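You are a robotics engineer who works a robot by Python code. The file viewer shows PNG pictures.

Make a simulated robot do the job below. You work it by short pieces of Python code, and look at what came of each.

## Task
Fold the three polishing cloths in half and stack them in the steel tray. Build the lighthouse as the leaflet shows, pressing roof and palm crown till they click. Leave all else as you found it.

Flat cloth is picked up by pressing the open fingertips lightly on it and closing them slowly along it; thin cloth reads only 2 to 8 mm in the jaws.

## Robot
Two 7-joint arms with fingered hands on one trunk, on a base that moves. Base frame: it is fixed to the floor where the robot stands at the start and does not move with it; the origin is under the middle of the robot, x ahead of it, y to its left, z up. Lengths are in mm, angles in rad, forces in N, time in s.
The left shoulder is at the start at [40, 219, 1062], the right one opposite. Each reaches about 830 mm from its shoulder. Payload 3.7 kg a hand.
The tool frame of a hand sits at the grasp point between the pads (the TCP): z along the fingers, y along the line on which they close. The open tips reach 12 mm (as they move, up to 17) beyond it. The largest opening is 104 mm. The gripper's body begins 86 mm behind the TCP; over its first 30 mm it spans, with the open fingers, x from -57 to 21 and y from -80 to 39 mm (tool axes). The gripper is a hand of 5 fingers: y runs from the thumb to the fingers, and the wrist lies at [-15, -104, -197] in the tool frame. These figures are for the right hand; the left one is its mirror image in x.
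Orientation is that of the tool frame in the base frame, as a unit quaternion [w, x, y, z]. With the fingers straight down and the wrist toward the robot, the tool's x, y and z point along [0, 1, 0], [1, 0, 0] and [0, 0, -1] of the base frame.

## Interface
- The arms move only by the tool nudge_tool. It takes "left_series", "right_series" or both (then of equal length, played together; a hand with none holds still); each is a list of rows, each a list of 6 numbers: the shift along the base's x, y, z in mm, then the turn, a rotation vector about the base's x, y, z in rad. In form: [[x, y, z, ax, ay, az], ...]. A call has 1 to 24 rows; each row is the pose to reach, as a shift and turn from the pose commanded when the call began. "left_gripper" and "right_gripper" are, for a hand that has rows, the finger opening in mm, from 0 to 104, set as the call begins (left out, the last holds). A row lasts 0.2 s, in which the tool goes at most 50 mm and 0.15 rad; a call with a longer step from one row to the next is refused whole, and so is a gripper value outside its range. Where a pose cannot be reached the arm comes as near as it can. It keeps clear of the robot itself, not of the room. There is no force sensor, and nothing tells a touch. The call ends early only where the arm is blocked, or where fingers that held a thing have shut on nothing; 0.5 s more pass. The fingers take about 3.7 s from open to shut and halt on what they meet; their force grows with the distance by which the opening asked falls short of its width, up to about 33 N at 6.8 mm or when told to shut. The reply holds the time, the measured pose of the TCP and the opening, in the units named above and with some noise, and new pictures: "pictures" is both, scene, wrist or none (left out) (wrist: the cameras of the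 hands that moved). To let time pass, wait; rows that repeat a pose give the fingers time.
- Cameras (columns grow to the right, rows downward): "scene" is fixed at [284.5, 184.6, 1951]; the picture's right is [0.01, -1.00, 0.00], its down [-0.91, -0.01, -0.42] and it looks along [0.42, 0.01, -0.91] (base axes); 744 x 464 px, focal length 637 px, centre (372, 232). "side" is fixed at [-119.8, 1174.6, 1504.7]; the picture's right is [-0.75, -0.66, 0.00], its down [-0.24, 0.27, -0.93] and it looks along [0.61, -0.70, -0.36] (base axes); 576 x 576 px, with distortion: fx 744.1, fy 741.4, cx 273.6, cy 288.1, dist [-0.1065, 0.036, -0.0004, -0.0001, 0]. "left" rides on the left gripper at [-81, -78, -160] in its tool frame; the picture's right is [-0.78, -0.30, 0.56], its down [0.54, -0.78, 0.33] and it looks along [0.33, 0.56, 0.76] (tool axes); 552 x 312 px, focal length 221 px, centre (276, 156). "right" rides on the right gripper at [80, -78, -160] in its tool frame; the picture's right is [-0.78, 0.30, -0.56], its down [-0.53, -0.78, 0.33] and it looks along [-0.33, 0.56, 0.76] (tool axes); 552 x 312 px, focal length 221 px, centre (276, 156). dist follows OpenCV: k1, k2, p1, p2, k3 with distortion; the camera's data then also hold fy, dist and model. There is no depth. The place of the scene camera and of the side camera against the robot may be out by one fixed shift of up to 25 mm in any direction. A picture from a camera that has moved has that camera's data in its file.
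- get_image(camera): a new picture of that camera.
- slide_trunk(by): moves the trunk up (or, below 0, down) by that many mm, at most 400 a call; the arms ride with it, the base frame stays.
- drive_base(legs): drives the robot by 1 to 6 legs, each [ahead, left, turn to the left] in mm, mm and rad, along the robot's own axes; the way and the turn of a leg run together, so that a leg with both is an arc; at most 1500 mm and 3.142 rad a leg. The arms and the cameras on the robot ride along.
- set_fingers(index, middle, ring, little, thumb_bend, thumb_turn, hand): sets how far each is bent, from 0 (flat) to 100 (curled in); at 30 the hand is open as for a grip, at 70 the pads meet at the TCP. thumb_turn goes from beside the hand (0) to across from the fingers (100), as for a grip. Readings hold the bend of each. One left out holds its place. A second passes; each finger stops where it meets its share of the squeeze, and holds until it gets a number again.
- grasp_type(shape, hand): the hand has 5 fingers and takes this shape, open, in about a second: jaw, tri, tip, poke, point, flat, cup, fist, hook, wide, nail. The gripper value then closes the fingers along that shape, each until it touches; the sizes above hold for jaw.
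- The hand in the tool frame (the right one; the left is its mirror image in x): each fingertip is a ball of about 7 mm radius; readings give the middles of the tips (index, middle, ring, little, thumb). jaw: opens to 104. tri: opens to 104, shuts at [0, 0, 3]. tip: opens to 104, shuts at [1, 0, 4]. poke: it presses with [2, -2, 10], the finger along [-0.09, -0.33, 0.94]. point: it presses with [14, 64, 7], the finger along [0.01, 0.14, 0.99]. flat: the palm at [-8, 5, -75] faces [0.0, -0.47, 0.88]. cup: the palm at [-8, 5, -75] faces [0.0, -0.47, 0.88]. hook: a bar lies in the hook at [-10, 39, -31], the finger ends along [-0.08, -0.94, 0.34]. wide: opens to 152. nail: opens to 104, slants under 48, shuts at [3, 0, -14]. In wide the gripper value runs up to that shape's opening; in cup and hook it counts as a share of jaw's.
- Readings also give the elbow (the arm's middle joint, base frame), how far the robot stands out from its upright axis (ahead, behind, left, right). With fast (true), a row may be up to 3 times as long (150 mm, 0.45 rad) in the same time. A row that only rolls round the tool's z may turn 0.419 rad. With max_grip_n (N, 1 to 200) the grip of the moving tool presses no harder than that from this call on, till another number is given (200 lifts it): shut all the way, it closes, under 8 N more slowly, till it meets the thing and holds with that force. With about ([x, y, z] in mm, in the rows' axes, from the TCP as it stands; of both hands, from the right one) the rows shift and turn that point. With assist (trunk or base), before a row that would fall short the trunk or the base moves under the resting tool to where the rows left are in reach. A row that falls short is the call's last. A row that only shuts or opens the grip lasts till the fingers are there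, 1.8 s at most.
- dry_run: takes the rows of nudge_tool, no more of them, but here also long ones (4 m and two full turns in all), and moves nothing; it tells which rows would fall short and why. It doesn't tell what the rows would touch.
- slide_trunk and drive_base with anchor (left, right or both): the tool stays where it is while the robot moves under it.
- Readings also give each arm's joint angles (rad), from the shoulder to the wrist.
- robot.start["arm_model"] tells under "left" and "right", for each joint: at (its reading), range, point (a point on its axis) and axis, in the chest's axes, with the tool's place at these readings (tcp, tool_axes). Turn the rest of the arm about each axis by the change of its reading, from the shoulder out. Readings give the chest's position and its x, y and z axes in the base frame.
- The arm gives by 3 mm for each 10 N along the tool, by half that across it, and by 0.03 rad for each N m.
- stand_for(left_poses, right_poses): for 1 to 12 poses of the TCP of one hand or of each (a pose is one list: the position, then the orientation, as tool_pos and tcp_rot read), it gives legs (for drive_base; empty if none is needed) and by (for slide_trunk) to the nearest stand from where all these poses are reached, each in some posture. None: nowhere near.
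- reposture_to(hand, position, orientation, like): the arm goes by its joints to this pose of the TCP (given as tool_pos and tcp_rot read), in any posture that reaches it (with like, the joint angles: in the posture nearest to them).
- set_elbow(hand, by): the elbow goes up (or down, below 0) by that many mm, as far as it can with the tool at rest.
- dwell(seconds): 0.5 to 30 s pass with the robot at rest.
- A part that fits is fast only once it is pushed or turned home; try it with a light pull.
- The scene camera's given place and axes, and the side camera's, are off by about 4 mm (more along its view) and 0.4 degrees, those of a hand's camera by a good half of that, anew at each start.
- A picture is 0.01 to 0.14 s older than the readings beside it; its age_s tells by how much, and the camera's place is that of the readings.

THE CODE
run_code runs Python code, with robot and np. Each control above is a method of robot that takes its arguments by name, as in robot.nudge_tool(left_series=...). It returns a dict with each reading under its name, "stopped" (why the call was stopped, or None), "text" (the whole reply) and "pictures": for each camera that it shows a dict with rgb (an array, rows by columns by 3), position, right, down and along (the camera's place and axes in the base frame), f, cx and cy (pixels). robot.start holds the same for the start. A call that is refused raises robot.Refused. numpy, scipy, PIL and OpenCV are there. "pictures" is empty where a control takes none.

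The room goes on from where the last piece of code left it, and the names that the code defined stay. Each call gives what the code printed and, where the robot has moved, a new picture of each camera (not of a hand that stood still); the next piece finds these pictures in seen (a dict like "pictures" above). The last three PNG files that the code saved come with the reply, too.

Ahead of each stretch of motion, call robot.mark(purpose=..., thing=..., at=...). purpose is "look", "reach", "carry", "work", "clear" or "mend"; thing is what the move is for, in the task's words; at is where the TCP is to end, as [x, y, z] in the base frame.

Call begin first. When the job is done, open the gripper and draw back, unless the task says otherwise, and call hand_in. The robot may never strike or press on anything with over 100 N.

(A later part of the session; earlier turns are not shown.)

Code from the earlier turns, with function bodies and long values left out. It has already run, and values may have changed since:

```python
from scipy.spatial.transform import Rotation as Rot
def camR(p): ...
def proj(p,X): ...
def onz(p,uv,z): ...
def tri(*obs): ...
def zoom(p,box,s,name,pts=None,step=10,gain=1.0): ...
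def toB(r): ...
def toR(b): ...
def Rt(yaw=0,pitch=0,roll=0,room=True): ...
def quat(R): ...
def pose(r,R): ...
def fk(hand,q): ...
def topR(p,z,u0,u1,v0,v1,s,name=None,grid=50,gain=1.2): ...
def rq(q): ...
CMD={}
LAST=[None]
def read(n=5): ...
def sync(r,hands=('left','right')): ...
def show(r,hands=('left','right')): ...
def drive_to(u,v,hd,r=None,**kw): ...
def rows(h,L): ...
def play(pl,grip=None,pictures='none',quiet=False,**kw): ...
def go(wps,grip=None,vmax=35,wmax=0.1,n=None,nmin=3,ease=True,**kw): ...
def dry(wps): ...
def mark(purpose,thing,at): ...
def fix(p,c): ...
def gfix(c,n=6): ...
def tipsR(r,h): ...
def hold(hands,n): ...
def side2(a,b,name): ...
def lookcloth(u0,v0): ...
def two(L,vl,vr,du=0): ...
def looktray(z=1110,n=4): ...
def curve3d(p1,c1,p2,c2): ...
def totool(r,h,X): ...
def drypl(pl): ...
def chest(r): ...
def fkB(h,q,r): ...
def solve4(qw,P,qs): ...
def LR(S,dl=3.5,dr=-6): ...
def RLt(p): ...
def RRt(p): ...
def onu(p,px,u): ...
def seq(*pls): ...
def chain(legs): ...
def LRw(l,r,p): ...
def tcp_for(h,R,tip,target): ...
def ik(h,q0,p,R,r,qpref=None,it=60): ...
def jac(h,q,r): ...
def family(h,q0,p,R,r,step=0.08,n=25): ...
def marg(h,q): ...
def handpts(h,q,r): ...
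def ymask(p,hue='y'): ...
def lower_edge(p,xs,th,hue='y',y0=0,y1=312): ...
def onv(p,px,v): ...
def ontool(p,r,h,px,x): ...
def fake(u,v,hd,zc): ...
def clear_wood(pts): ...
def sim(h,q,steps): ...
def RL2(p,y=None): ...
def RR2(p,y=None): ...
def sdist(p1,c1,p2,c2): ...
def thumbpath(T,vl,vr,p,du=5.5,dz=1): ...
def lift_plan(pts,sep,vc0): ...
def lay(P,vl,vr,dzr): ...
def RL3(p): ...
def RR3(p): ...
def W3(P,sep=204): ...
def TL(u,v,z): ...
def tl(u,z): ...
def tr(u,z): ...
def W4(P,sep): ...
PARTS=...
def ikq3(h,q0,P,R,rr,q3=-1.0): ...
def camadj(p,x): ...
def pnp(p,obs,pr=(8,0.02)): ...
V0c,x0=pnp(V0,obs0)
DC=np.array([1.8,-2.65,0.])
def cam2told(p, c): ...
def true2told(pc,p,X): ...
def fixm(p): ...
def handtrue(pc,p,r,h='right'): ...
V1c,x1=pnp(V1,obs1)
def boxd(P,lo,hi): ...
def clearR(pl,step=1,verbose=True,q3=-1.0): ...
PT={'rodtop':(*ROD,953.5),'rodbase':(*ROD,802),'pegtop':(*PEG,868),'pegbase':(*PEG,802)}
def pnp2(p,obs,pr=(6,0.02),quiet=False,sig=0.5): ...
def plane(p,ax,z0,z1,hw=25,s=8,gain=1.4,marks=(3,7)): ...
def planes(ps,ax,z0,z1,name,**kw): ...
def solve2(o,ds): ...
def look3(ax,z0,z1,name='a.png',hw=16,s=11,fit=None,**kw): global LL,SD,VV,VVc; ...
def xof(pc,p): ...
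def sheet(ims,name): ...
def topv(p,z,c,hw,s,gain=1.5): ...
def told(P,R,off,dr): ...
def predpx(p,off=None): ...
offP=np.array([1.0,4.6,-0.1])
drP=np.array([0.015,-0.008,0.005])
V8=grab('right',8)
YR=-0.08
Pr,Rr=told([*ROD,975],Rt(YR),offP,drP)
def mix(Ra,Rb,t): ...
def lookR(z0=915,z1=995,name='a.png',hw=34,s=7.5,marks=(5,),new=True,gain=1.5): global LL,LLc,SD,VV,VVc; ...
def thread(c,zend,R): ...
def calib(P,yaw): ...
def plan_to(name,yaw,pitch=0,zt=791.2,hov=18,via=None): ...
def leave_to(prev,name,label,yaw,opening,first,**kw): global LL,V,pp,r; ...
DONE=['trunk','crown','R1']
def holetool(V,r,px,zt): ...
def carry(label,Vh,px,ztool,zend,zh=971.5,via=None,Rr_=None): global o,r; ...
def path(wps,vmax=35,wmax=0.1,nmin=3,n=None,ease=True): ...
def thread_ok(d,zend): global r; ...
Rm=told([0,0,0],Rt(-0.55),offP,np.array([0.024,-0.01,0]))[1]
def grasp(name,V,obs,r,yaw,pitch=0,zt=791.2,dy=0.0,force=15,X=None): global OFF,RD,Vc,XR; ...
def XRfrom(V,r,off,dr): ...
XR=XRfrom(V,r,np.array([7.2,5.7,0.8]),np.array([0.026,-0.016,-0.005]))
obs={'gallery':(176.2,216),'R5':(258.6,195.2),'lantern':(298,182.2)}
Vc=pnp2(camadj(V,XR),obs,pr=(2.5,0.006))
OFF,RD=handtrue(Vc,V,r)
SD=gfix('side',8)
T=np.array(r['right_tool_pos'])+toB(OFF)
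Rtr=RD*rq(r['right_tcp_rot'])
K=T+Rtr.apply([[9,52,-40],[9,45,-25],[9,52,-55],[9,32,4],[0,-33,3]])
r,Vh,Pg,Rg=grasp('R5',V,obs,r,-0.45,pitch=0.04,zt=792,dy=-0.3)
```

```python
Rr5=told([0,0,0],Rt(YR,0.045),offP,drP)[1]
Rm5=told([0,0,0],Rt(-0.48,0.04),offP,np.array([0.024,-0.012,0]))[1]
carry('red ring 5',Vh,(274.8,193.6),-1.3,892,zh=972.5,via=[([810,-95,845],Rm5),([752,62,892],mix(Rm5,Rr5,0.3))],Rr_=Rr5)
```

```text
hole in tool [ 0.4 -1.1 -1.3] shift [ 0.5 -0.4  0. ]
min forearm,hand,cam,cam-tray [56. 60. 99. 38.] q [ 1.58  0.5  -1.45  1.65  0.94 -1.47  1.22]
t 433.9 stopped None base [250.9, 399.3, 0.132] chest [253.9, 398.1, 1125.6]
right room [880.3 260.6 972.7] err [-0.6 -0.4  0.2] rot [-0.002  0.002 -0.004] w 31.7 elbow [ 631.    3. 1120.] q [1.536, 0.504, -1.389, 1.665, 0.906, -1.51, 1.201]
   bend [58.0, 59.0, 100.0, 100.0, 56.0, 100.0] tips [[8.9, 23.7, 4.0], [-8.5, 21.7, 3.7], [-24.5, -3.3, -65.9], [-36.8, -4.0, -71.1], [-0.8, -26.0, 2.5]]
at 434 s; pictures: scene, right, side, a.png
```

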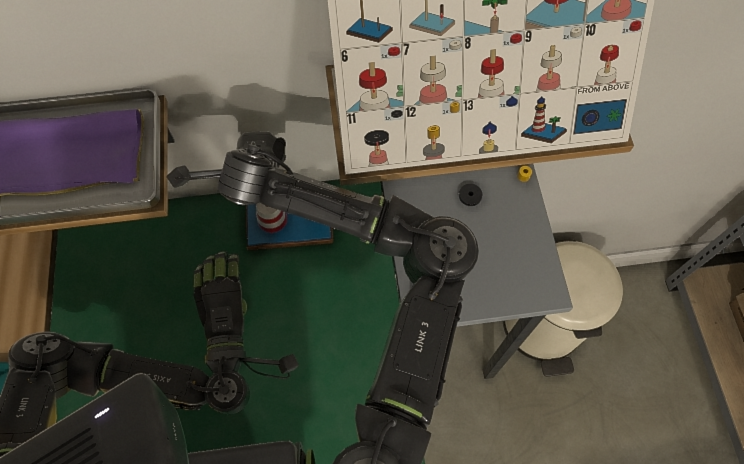

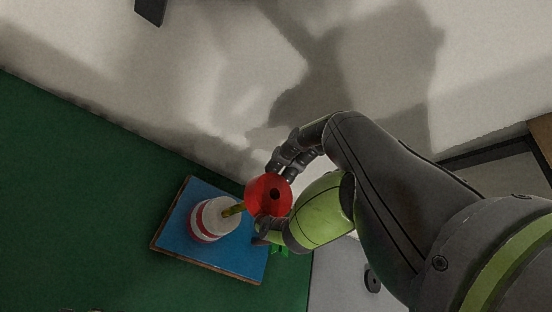

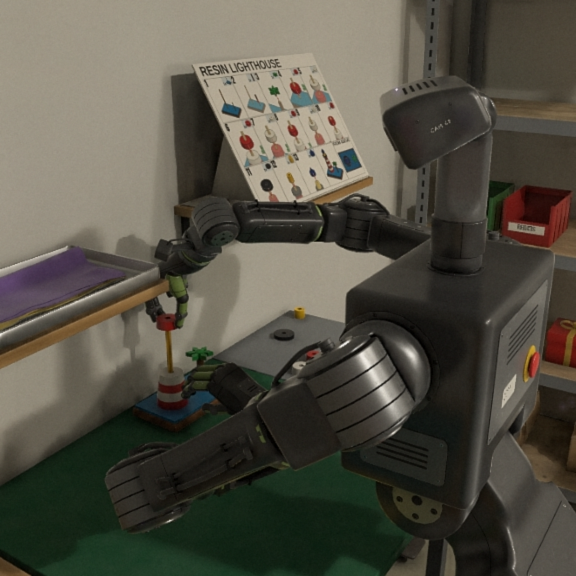

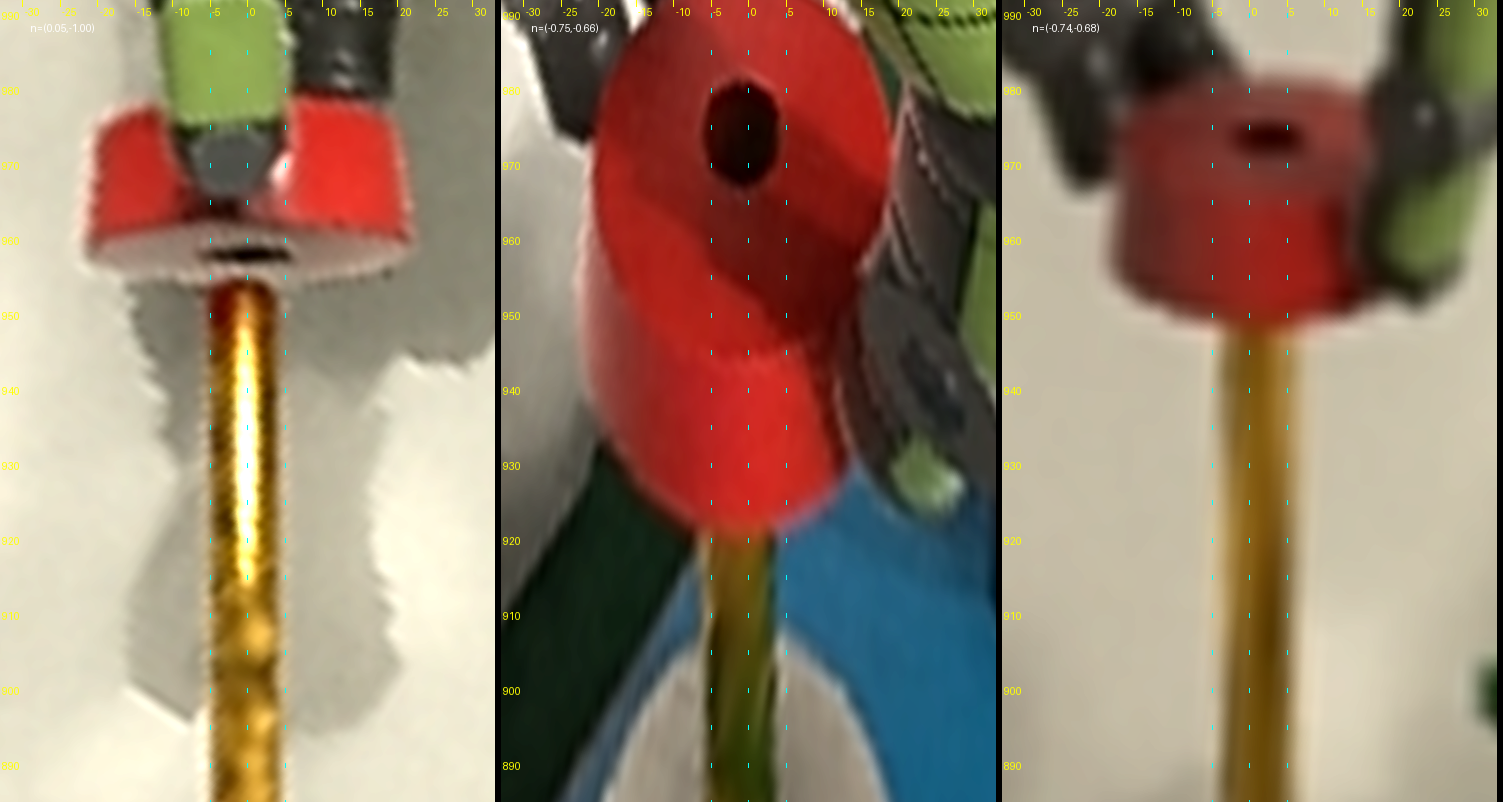

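```python
def thread_ok(d,zend,rot=(0,0,0)):
    global r
    w0=LAST[0]['right_width']; c=toR(CMD['right'][0])+[d[0],d[1],0]
    r=thread(c,zend,Rot.from_rotvec(toB(rot))*CMD['right'][1]); e=toR(np.array(r['right_tool_pos'])-CMD['right'][0])
    assert r['stopped'] is None and abs(e[2])<2.5 and abs(r['right_width']-w0)<4,'check threading'
thread_ok((0.5,0.4),892,(0.02,0,0)); DONE.append('R5')
Pg,Rg=leave_to('red ring 5','W6','white ring 6',-0.45,54,49,via=[([765,85,885],Rm)])
```

```text
t 436.0 stopped None base [250.9, 399.3, 0.132] chest [253.9, 398.1, 1125.3]
right room [880.7 260.6 892.4] err [-0.7 -0.7  0.4] rot [-0.004 -0.001 -0.002] w 30.9 elbow [ 624.   -1. 1079.] q [1.396, 0.52, -1.459, 1.669, 0.771, -1.384, 1.272]
   bend [57.0, 58.0, 100.0, 100.0, 56.0, 100.0] tips [[8.9, 23.7, 4.0], [-8.5, 21.7, 3.7], [-24.5, -3.3, -65.9], [-36.8, -4.0, -71.1], [0.0, -25.7, 2.9]]
min forearm,hand,cam,cam-tray [ 51.  86. 101.  56.] q [ 1.11  1.28 -1.45  2.02  0.65 -1.19  1.4 ]
t 440.1 stopped None base [250.9, 399.3, 0.132] chest [253.2, 396.7, 1125.4]
right room [760.2 -16.1 810. ] err [-0.7 -1.2  0.6] rot [ 0.    -0.002  0.003] w 52.5 elbow [ 441. -159. 1084.] q [1.159, 1.29, -1.506, 2.026, 0.646, -1.178, 1.414]
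   bend [49.0, 49.0, 95.0, 96.0, 50.0, 100.0] tips [[8.7, 33.3, 4.5], [-8.4, 33.7, 4.7], [-24.5, -7.3, -54.6], [-35.6, -9.4, -61.2], [-0.3, -35.1, 3.8]]
{'trunk': [417.9, 301.1], 'crown': [356.0, 204.3], 'R1': [325.8, 286.7], 'W2': [388.1, 229.9], 'R3': [383.9, 157.5], 'W4': [285.4, 114.8], 'R5': [363.4, 118.1], 'W6': [263.3, 200.0], 'R7': [312.2, 197.5], 'gallery': [332.6, 118.2], 'lantern': [381.2, 115.7], 'roof': [271.8, 285.8], 'R5s': [364.0, 120.6]}
at 440 s; pictures: scene, right, side, a.png, b.png
```

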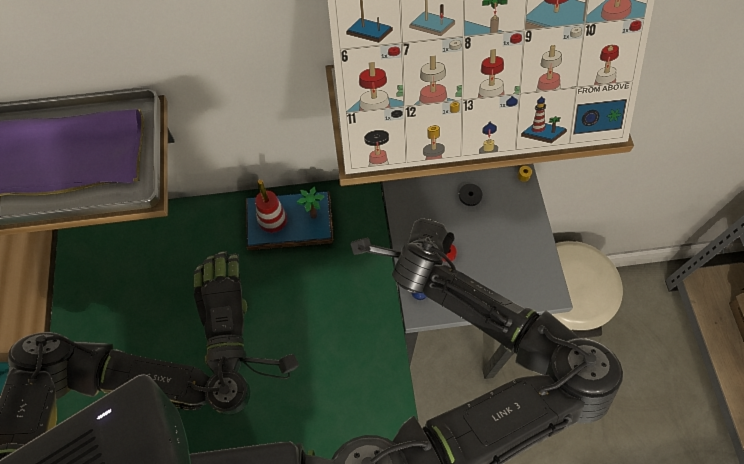

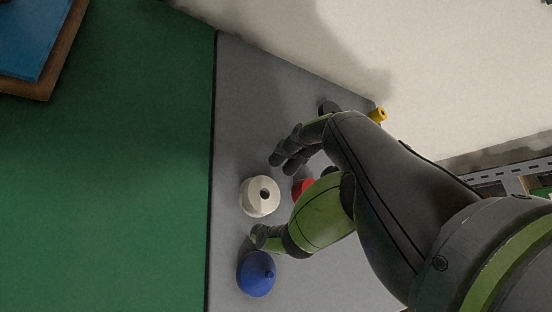

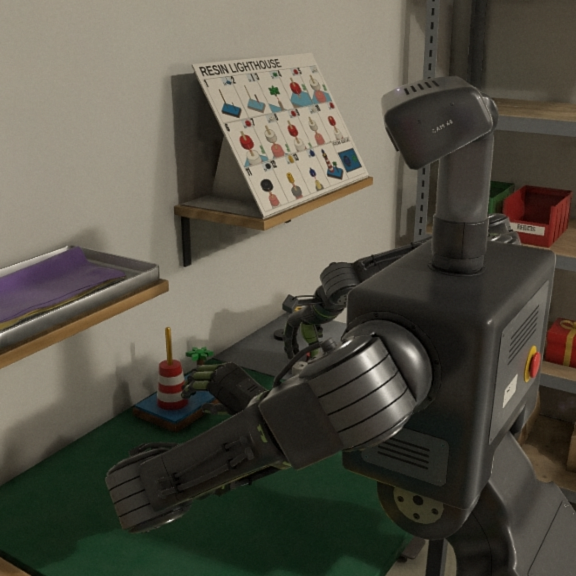

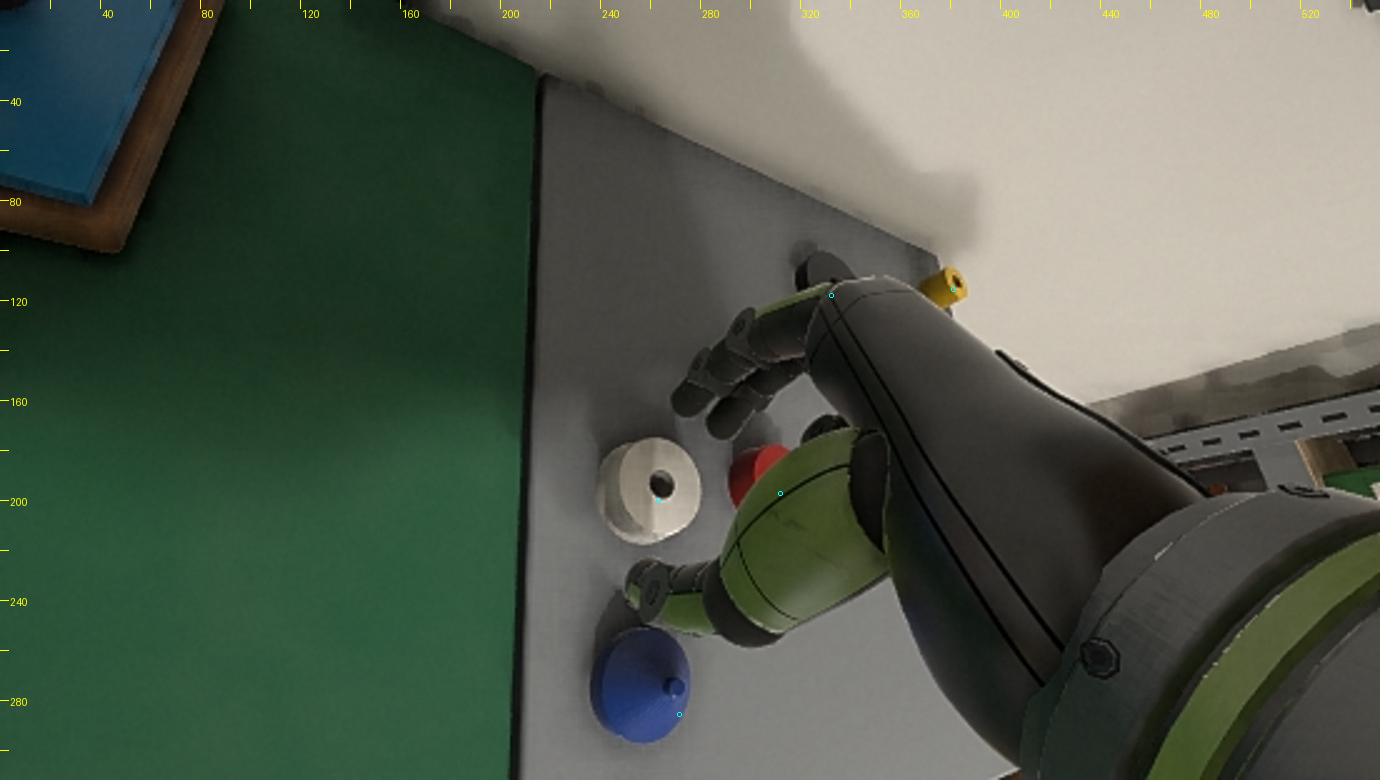

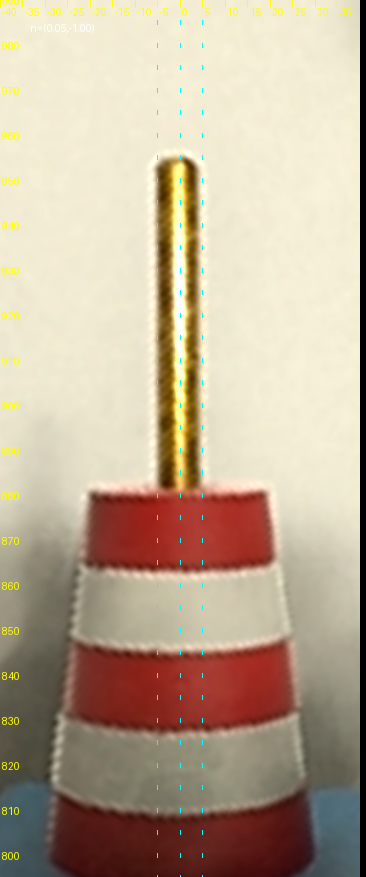

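```python
V8c=pnp2(V8,{'W4':(235.8,34.9),'gallery':(294.6,54),'R5':(330.3,60.8),'lantern':(351,62.4),'R3':(350.3,100),'W6':(198.8,101.6),'R7':(258.6,113),'R1':(264.6,193.2)},quiet=True)
X,e=tri((V0c,(84.4,188.3)),(V1c,(58.8,144.6)),(V8c,(191.2,167.6))); print(toR(X).round(1),e)
PARTS['roof']=(*toR(X),34); PT['tbl']=(966,34.5,778.5)
XR=XRfrom(V,r,np.array([2.8,5.8,-0.5]),np.array([0.028,-0.007,-0.005]))
VW6=V
r,Vh,Pg,Rg=grasp('W6',V,{'W6':(264.8,193.6),'roof':(270.6,275.3),'lantern':(382.9,112.8),'tbr':(375.2,101.8)},r,-0.45,dy=-1)
VW6c=Vc
```

```text
[698.9  -3.9 804.5] [0.0, 0.2, 0.2]
dpos [-0.6  0.8  0.3] drot [0.    0.001 0.003] {'W6': [0.1, 0.1], 'roof': [-0.1, 0.0], 'lantern': [0.2, -0.3], 'tbr': [-0.3, 0.1]}
true TCP [762.6  -9.3 809.7] offset [ 2.4  6.8 -0.3] drot [ 0.028 -0.006 -0.002]
W6 at [765.1  -8.9 793.7]
shift [  3.   -0.8 -18. ]
t 443.1 stopped None base [250.9, 399.3, 0.132] chest [253.1, 396.8, 1125.4]
right room [762.8 -16.4 792.3] err [-1.  -0.7  0.8] rot [ 0.001 -0.001  0.005] w 26.0 elbow [ 446. -156. 1078.] q [1.124, 1.267, -1.517, 1.991, 0.606, -1.147, 1.436]
   bend [60.0, 61.0, 100.0, 100.0, 58.0, 100.0] tips [[10.1, 18.0, 4.9], [-9.0, 19.3, 3.6], [-25.1, -7.1, -62.2], [-36.4, -8.0, -67.7], [-1.1, -26.8, 3.6]]
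top in tool z -1.7
at 443 s; pictures: scene, right, side, c.png
```

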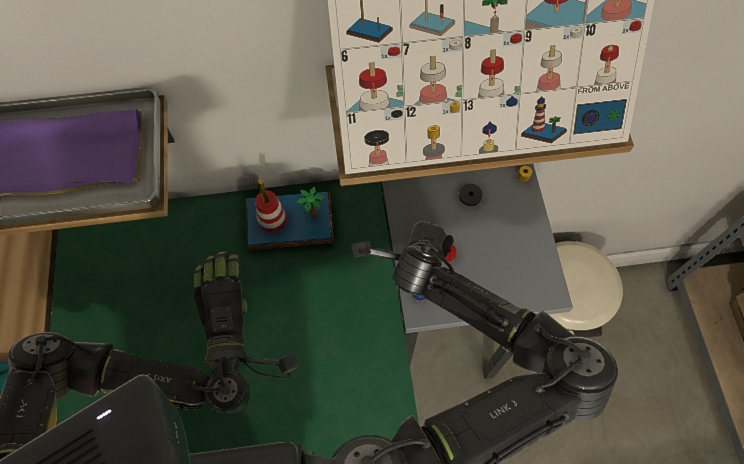

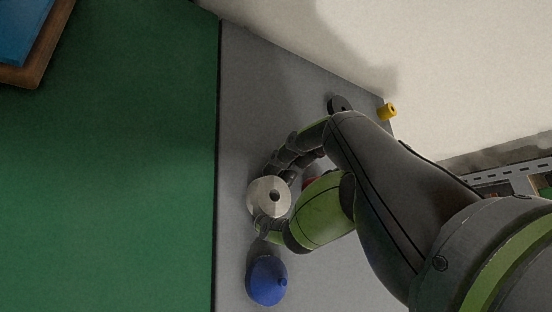

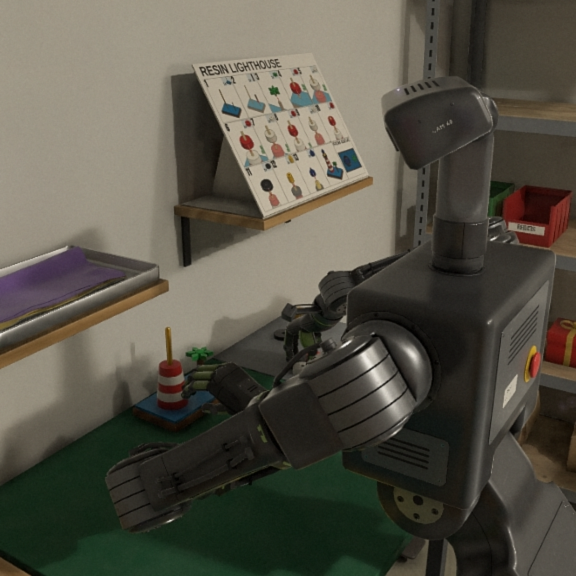

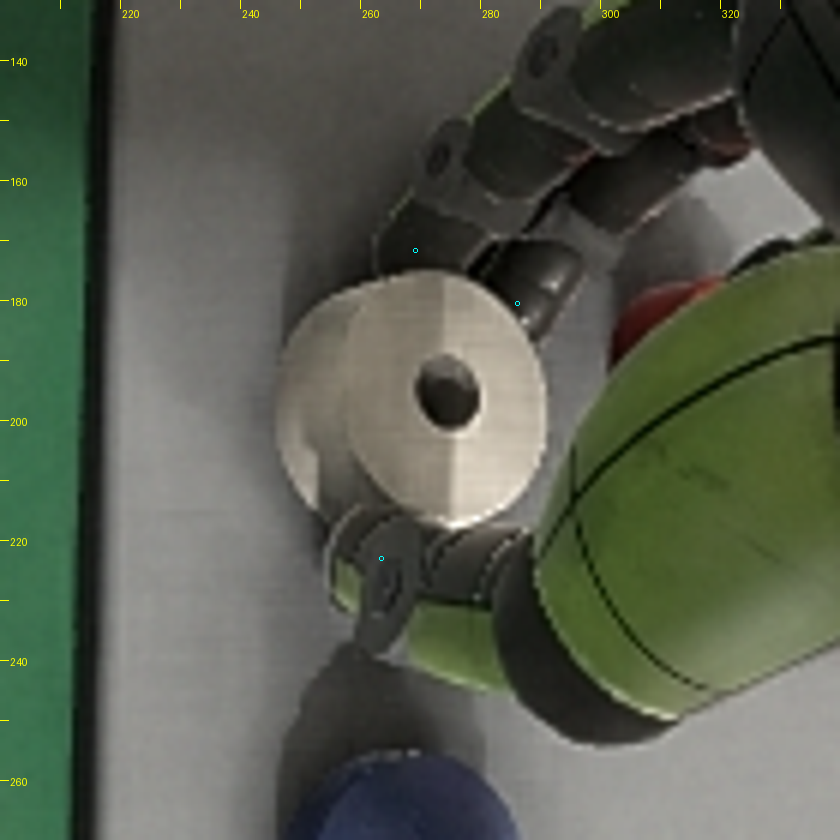

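```python
Rr=Rot.from_rotvec(toB([0.008,-0.008,0]))*Rr
carry('white ring 6',Vh,(274.7,195.5),-1.7,896,zh=972.5,via=[([755,85,895],mix(Rm,Rr,0.35))])
```

```text
hole in tool [ 0.2 -3.  -1.7] shift [ 2.5 -0.4  0. ]
min forearm,hand,cam,cam-tray [ 51.  58. 101.  40.] q [ 1.58  0.49 -1.45  1.61  0.99 -1.46  1.19]
t 446.7 stopped None base [250.9, 399.3, 0.132] chest [254.3, 398.0, 1125.2]
right room [882.2 260.4 972.6] err [-0.7 -0.6  0.1] rot [ 0.003 -0.001  0.004] w 25.6 elbow [ 631.    4. 1121.] q [1.543, 0.503, -1.384, 1.628, 0.953, -1.496, 1.169]
   bend [60.0, 61.0, 100.0, 100.0, 56.0, 100.0] tips [[9.5, 18.5, 5.4], [-10.0, 17.6, 4.6], [-25.0, -4.3, -64.4], [-37.0, -4.8, -69.1], [0.3, -25.8, 2.9]]
at 447 s; pictures: scene, right, side, a.png
```

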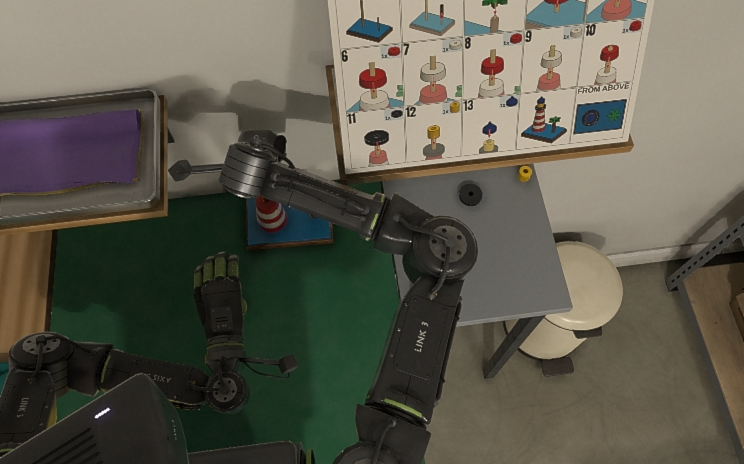

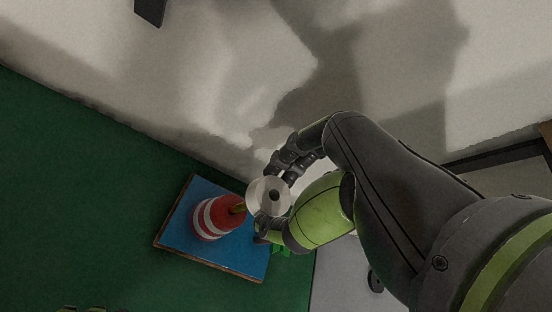

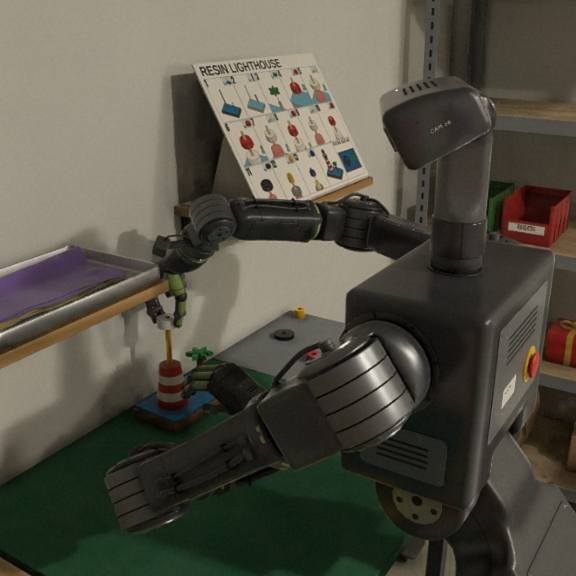

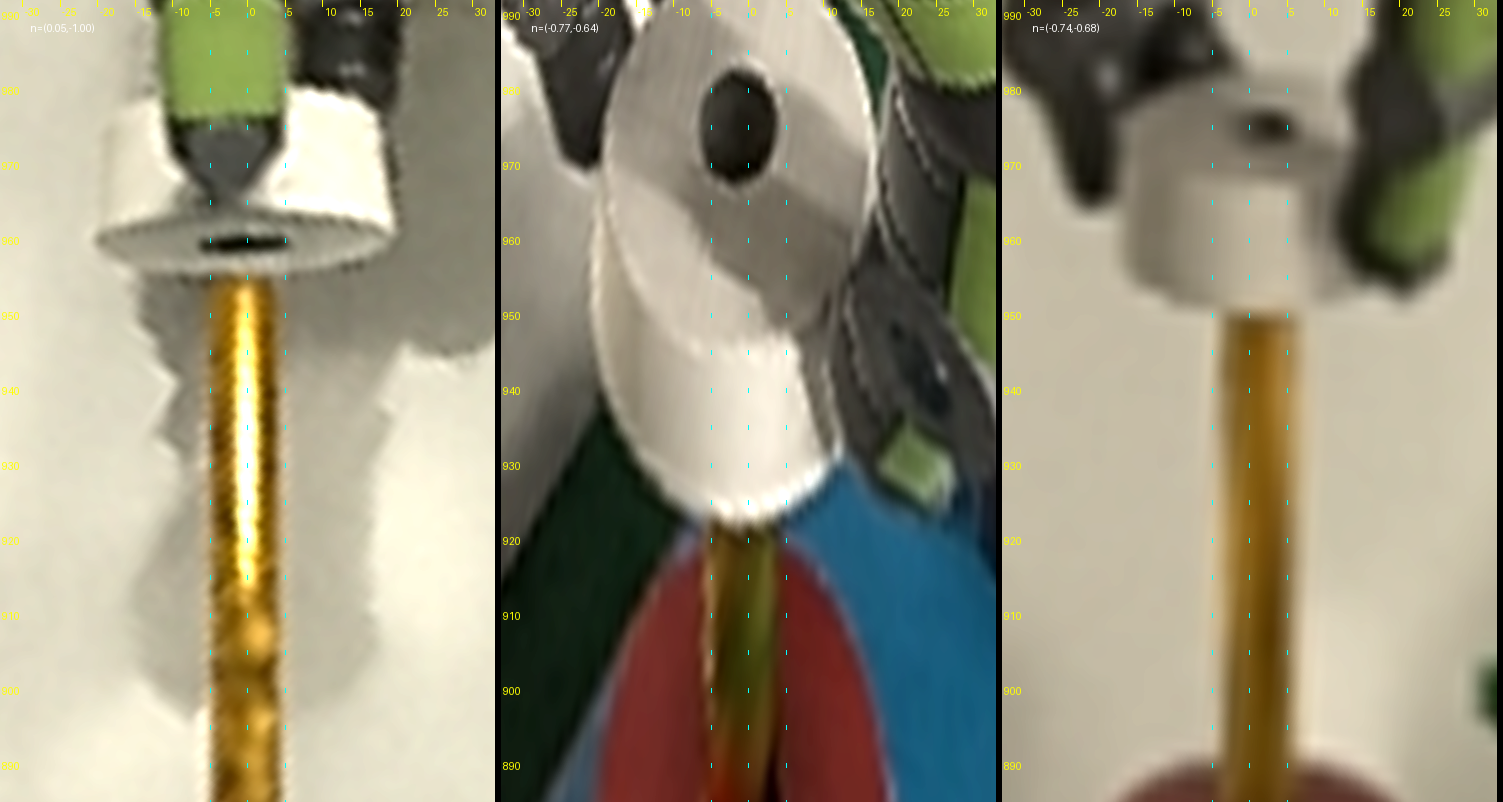

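```python
def plan_to(name,yaw,pitch=0,zt=791.2,hov=18,via=None,up=20):
    P=[*PARTS[name][:2],zt]; off,dr=calib(P,yaw); Pg,Rg=told(P,Rt(yaw,pitch),off,dr)
    c=toR(CMD['right'][0]); R0=CMD['right'][1]; z1=c[2]+up
    Re=lambda y: told([0,0,0],Rt(y),offP,drP)[1]
    w=[([c[0],c[1]-4,z1-3],R0),([c[0]-14,c[1]-42,z1+2],Re(-0.17)),([792,185,min(z1,930)],Re(-0.36))]
    w+=via or [([750,50,880],mix(Re(-0.4),Rg,0.5))]
    w+=[(Pg+[0,22,hov+26],Rg),(Pg+[0,0,hov],Rg)]
    return path({'right':w},vmax=42),Pg,Rg
thread_ok((0.1,0.1),895.3); DONE.append('W6')
Pg,Rg=leave_to('white ring 6','R7','red ring 7',-0.5,50,47,via=[([760,60,880],Rm)])
```

```text
t 448.7 stopped None base [250.9, 399.3, 0.132] chest [254.2, 398.1, 1125.4]
right room [882.3 260.6 895.1] err [-0.6 -0.5 -0.2] rot [ 0.001 -0.002  0.005] w 25.4 elbow [ 626.    3. 1084.] q [1.417, 0.51, -1.463, 1.634, 0.827, -1.382, 1.236]
   bend [60.0, 61.0, 100.0, 100.0, 57.0, 100.0] tips [[9.5, 18.5, 5.4], [-10.0, 19.0, 4.1], [-25.0, -4.3, -64.4], [-37.0, -4.8, -69.1], [-1.2, -26.3, 2.8]]
min forearm,hand,cam,cam-tray [48. 86. 94. 48.] q [ 1.11  1.36 -1.45  1.9   0.71 -1.06  1.31]
t 453.8 stopped None base [250.9, 399.3, 0.132] chest [253.4, 396.5, 1125.3]
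right room [765.3 -78.1 808.9] err [-0.9 -0.9 -0.5] rot [0.002 0.002 0.001] w 48.5 elbow [ 420. -166. 1094.] q [1.173, 1.368, -1.513, 1.904, 0.717, -1.058, 1.314]
   bend [51.0, 51.0, 95.0, 96.0, 51.0, 100.0] tips [[8.7, 32.7, 3.5], [-9.5, 32.7, 3.7], [-25.1, -6.7, -55.4], [-36.7, -8.0, -62.4], [-0.6, -33.0, 3.0]]
{'trunk': [385.5, 310.2], 'crown': [323.3, 198.3], 'R1': [277.2, 298.1], 'W2': [361.6, 225.1], 'R3': [360.4, 144.3], 'W4': [235.1, 97.3], 'R5': [337.4, 100.8], 'W6': [196.6, 199.8], 'R7': [265.3, 193.4], 'gallery': [299.4, 101.3], 'lantern': [358.8, 98.0], 'roof': [192.1, 304.8], 'R5s': [338.0, 103.7]}
at 454 s; pictures: scene, right, side, a.png, b.png
```

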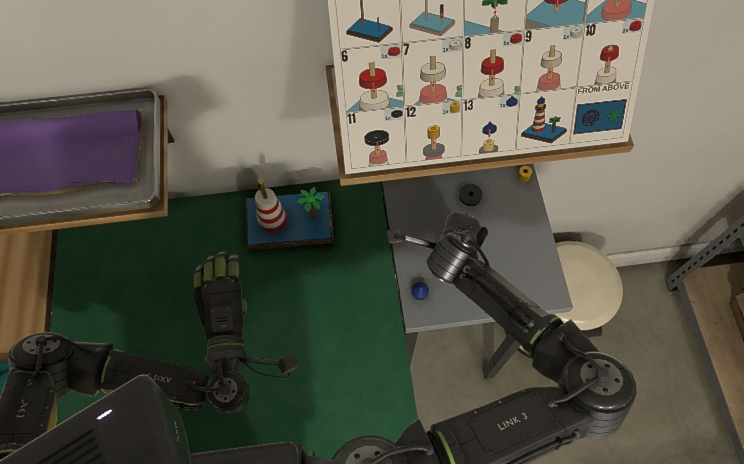

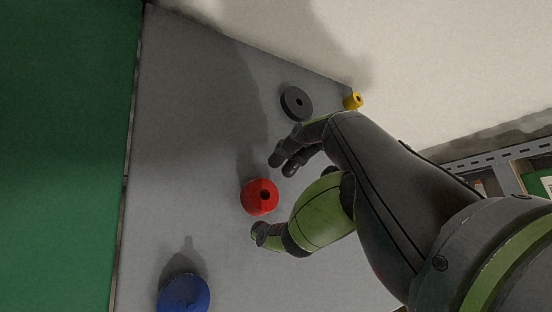

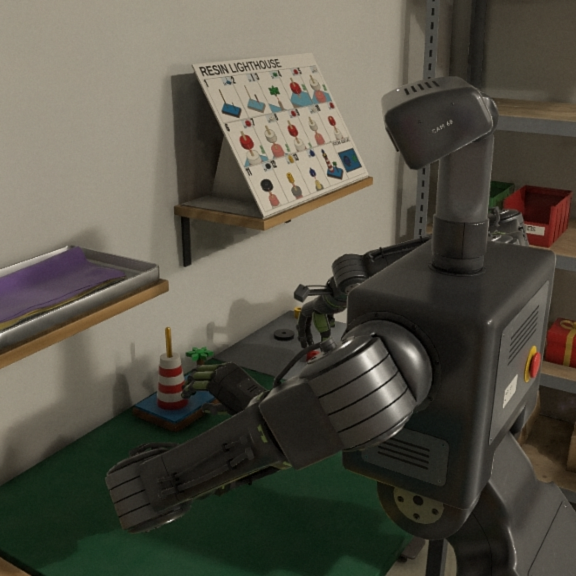

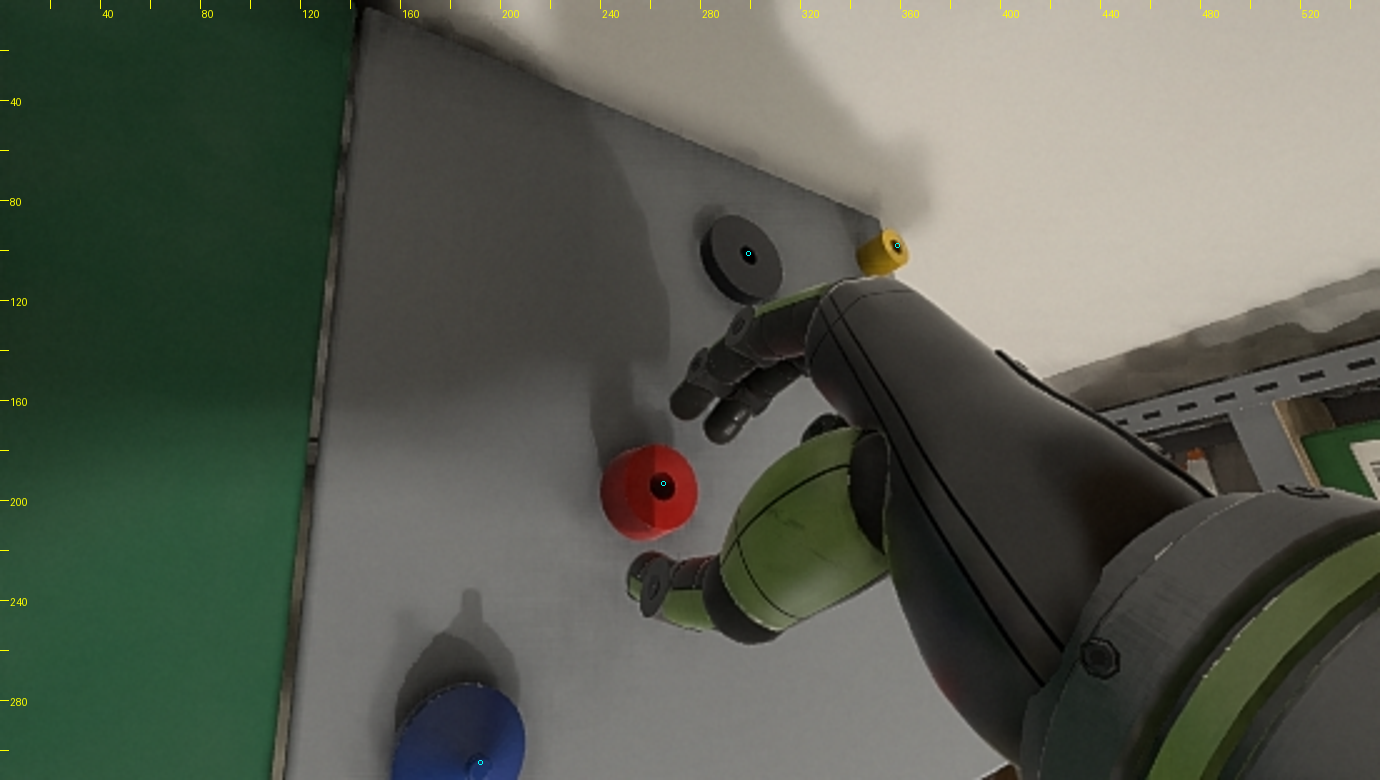

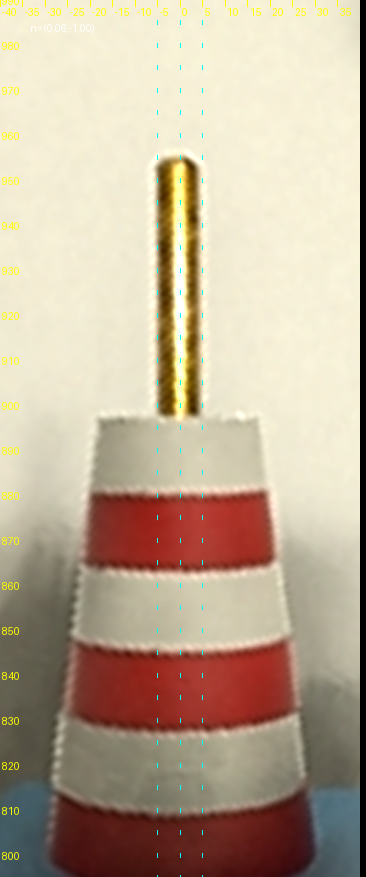

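```python
r,Vh,Pg,Rg=grasp('R7',V,{'R7':(265.2,194.6),'roof':(192,307),'lantern':(358.6,98.4),'gallery':(299.6,102),'tbr':(351.6,87.6)},r,-0.5,dy=-1)
```

```text
dpos [ 1.   0.  -0.2] drot [-0.001 -0.001 -0.   ] {'R7': [0.1, -0.0], 'roof': [-0.0, -0.0], 'lantern': [0.1, 0.2], 'gallery': [-0.3, 0.0], 'tbr': [0.0, -0.2]}
true TCP [768.7 -71.5 808.4] offset [ 3.4  6.6 -0.5] drot [ 0.028 -0.007 -0.002]
R7 at [770.1 -70.7 793.8]
shift [  1.7  -0.3 -17.7]
t 456.8 stopped None base [250.9, 399.3, 0.132] chest [253.4, 396.5, 1125.3]
right room [767.3 -77.9 792.1] err [-0.6 -0.4  0.4] rot [ 0.003 -0.002  0.002] w 25.8 elbow [ 424. -165. 1089.] q [1.136, 1.349, -1.525, 1.878, 0.67, -1.021, 1.353]
   bend [61.0, 62.0, 99.0, 100.0, 59.0, 100.0] tips [[9.3, 18.7, 3.7], [-8.7, 18.1, 3.8], [-25.5, -6.9, -62.1], [-36.4, -7.6, -67.2], [-0.7, -23.0, 3.6]]
top in tool z -2.2
at 457 s; pictures: scene, right, side, c.png
```

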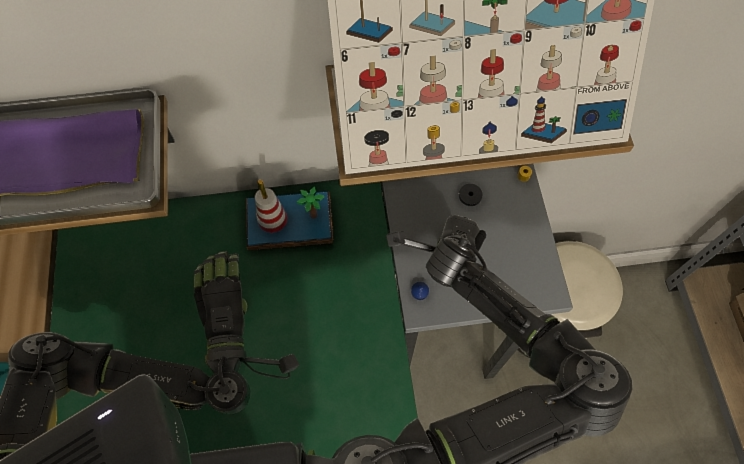

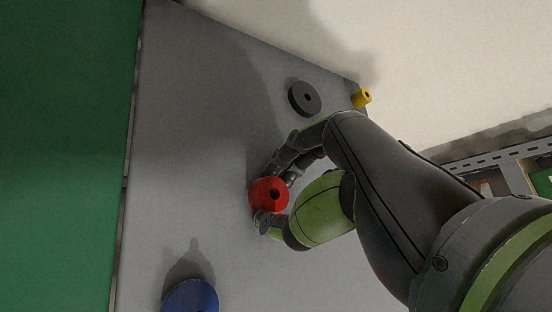

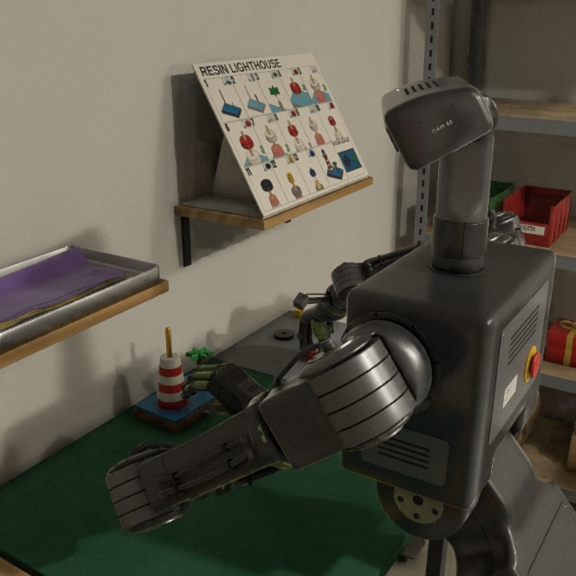

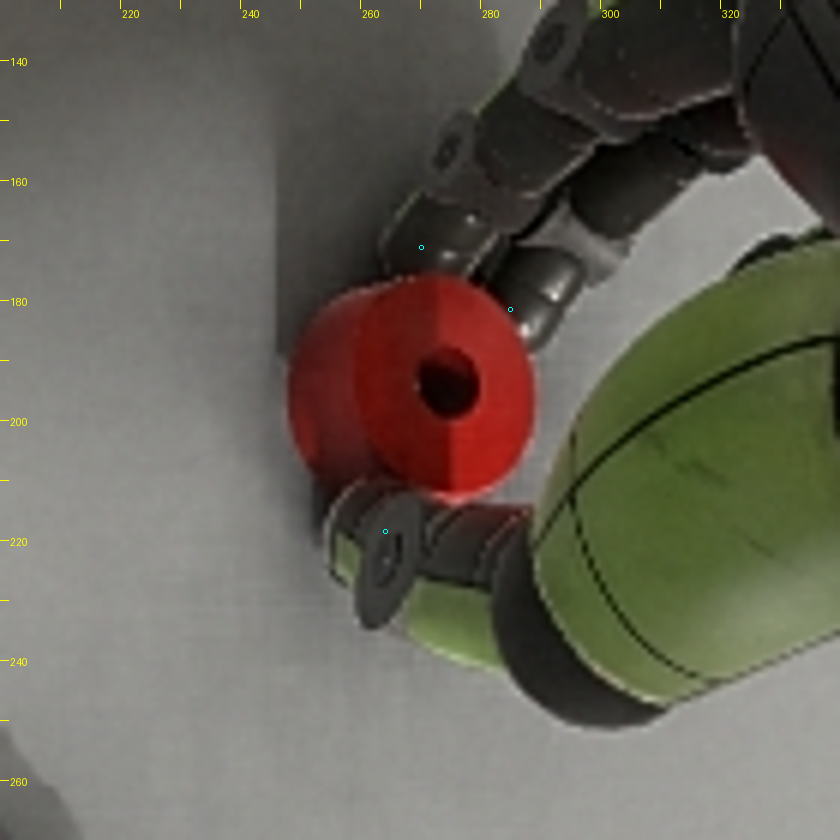

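```python
carry('red ring 7',Vh,(274.7,193.6),-2.2,911,zh=972.5,via=[([750,70,892],mix(Rm,Rr,0.35))])
```

```text
hole in tool [ 0.6 -1.4 -2.2] shift [ 0.9 -0.7  0. ]
min forearm,hand,cam,cam-tray [51. 58. 97. 40.] q [ 1.58  0.5  -1.45  1.61  0.99 -1.46  1.19]
t 461.0 stopped None base [250.9, 399.3, 0.132] chest [254.2, 397.9, 1125.8]
right room [881.1 260.1 972.6] err [-0.2 -0.6  0.1] rot [-0.003 -0.    -0.001] w 24.1 elbow [ 631.    5. 1120.] q [1.534, 0.499, -1.375, 1.634, 0.942, -1.511, 1.171]
   bend [61.0, 62.0, 100.0, 100.0, 59.0, 100.0] tips [[9.3, 18.7, 3.7], [-8.7, 18.1, 3.8], [-26.1, -3.5, -65.5], [-36.7, -6.1, -70.3], [-0.7, -23.0, 3.6]]
at 461 s; pictures: scene, right, side, a.png
```

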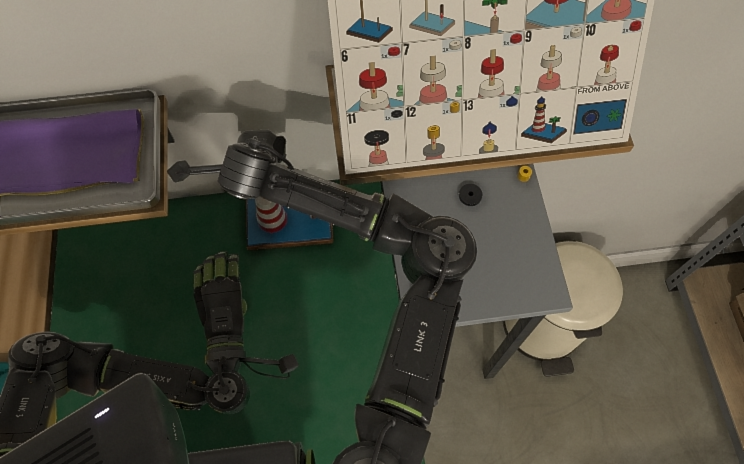

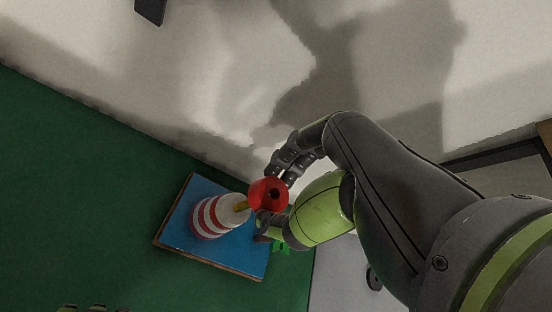

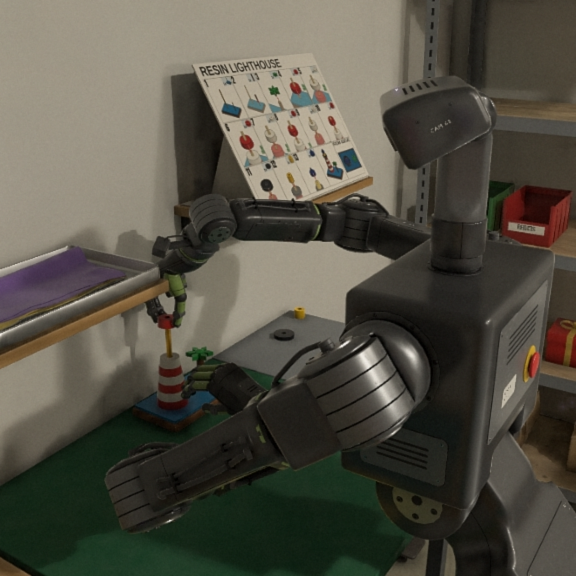

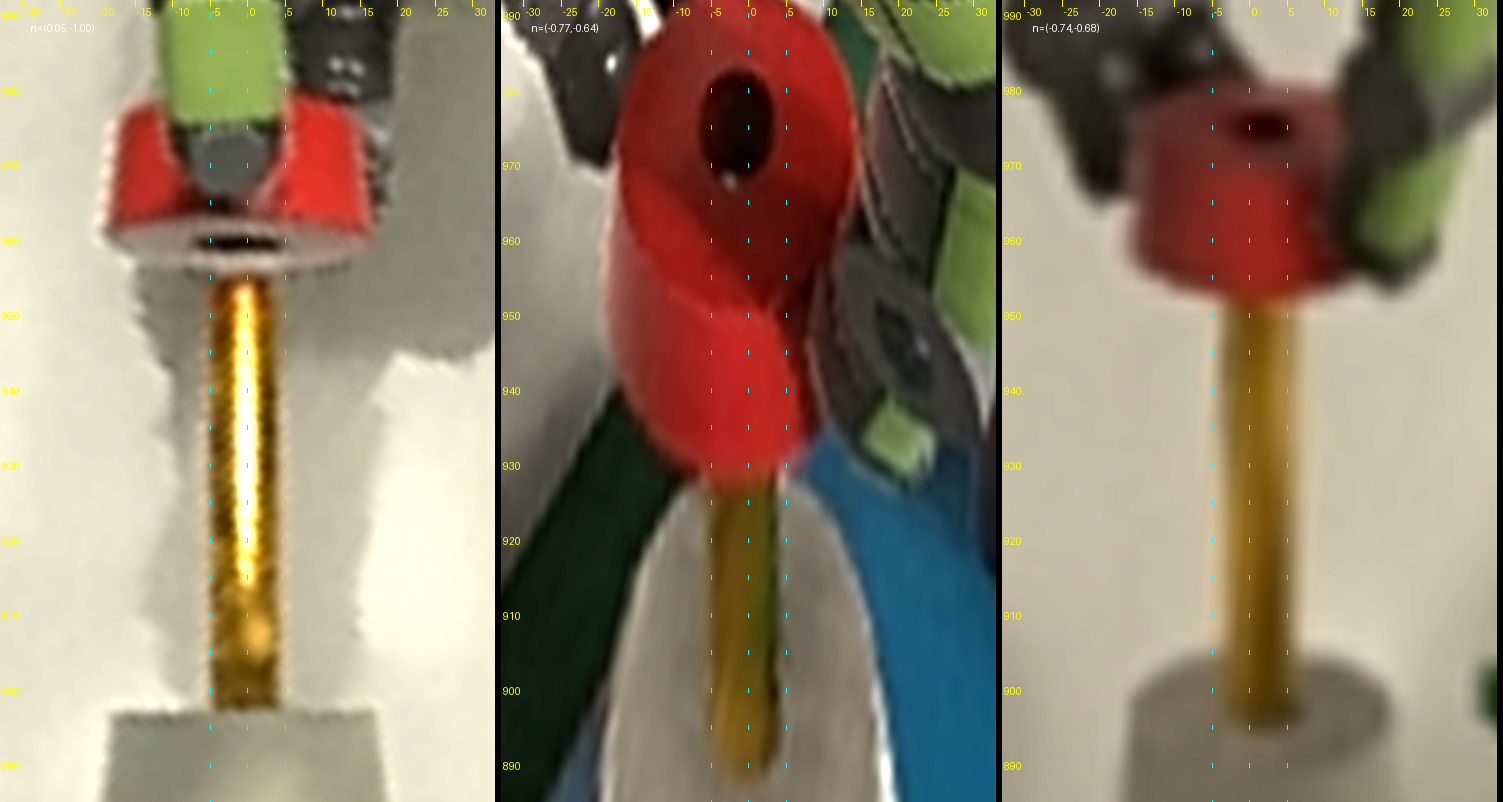

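```python
thread_ok((0.2,-0.6),911); DONE.append('R7')
Pg,Rg=leave_to('red ring 7','gallery','black gallery disc',-0.55,62,44,via=[([762,60,878],Rm),([820,-60,845],Rm)],up=18)
```

```text
t 462.7 stopped None base [250.9, 399.3, 0.132] chest [254.2, 398.2, 1124.6]
right room [880.5 259.2 910.9] err [-0.9 -0.9 -0.1] rot [-0.006 -0.003 -0.001] w 23.9 elbow [ 627.    2. 1092.] q [1.447, 0.511, -1.45, 1.646, 0.853, -1.415, 1.229]
   bend [61.0, 62.0, 100.0, 100.0, 59.0, 100.0] tips [[9.3, 18.7, 3.7], [-8.7, 18.1, 3.8], [-26.1, -3.5, -65.5], [-36.7, -6.1, -70.3], [-0.7, -23.0, 3.6]]
min forearm,hand,cam,cam-tray [47. 79. 95. 43.] q [ 1.24  1.06 -1.45  1.23  0.93 -0.93  0.94]
Traceback (most recent call last):
  File "code200", line 2, in <module>
    Pg,Rg=leave_to('red ring 7','gallery','black gallery disc',-0.55,62,44,via=[([762,60,878],Rm),([820,-60,845],Rm)],up=18)
          ~~~~~~~~^^^^^^^^^^^^^^^^^^^^^^^^^^^^^^^^^^^^^^^^^^^^^^^^^^^^^^^^^^^^^^^^^^^^^^^^^^^^^^^^^^^^^^^^^^^^^^^^^^^^^^^^^^
  File "code180", line 16, in leave_to
    assert out[:,6].min()>47 and out[:,7].min()>52 and out[:,8].min()>35,out.round(0)
           ^^^^^^^^^^^^^^^^^^^^^^^^^^^^^^^^^^^^^^^^^^^^^^^^^^^^^^^^^^^^^
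AssertionError: [[ 881.  259.  917.  628.    2. 1095.   52.  128.  224.   43.]
 [ 881.  253.  927.  627.   -2. 1102.   49.  122.  217.   47.]
 [ 872.  225.  931.  617.  -22. 1105.   47.  100.  194.   69.]
 [ 844.  205.  931.  605.  -41. 1105.   61.   87.  179.   84.]
 [ 800.  191.  930.  591.  -58. 1104.   90.   85.  171.   93.]
 [ 782.  166.  924.  576.  -76. 1101.   99.   79.  151.  117.]
 [ 770.  128.  908.  548. -101. 1093.   97.   81.  124.  154.]
 [ 763.   86.  888.  517. -124. 1087.   99.   94.  104.  196.]
 [ 763.   48.  874.  491. -139. 1087.  104.  103.   95.  235.]
 [ 775.   10.  863.  473. -149. 1088.   99.   99.   98.  274.]
 [ 797.  -27.  853.  467. -151. 1088.   90.   90.  108.  312.]
 [ 820.  -60.  845.  469. -150. 1087.   84.   84.  115.  346.]
 [ 855.  -90.  841.  487. -141. 1084.   79.   80.  120.  376.]
 [ 883. -115.  837.  506. -130. 1080.   78.   84.  123.  401.]
 [ 886. -132.  828.  506. -129. 1077.   86.   93.  133.  420.]
 [ 886. -142.  814.  506. -128. 1072.   98.  107.  147.  433.]
 [ 886. -146.  809.  507. -128. 1070.  103.  112.  152.  438.]
 [ 886. -146.  809.  507. -128. 1070.  103.  112.  152.  438.]]
at 463 s; pictures: scene, right, side
```

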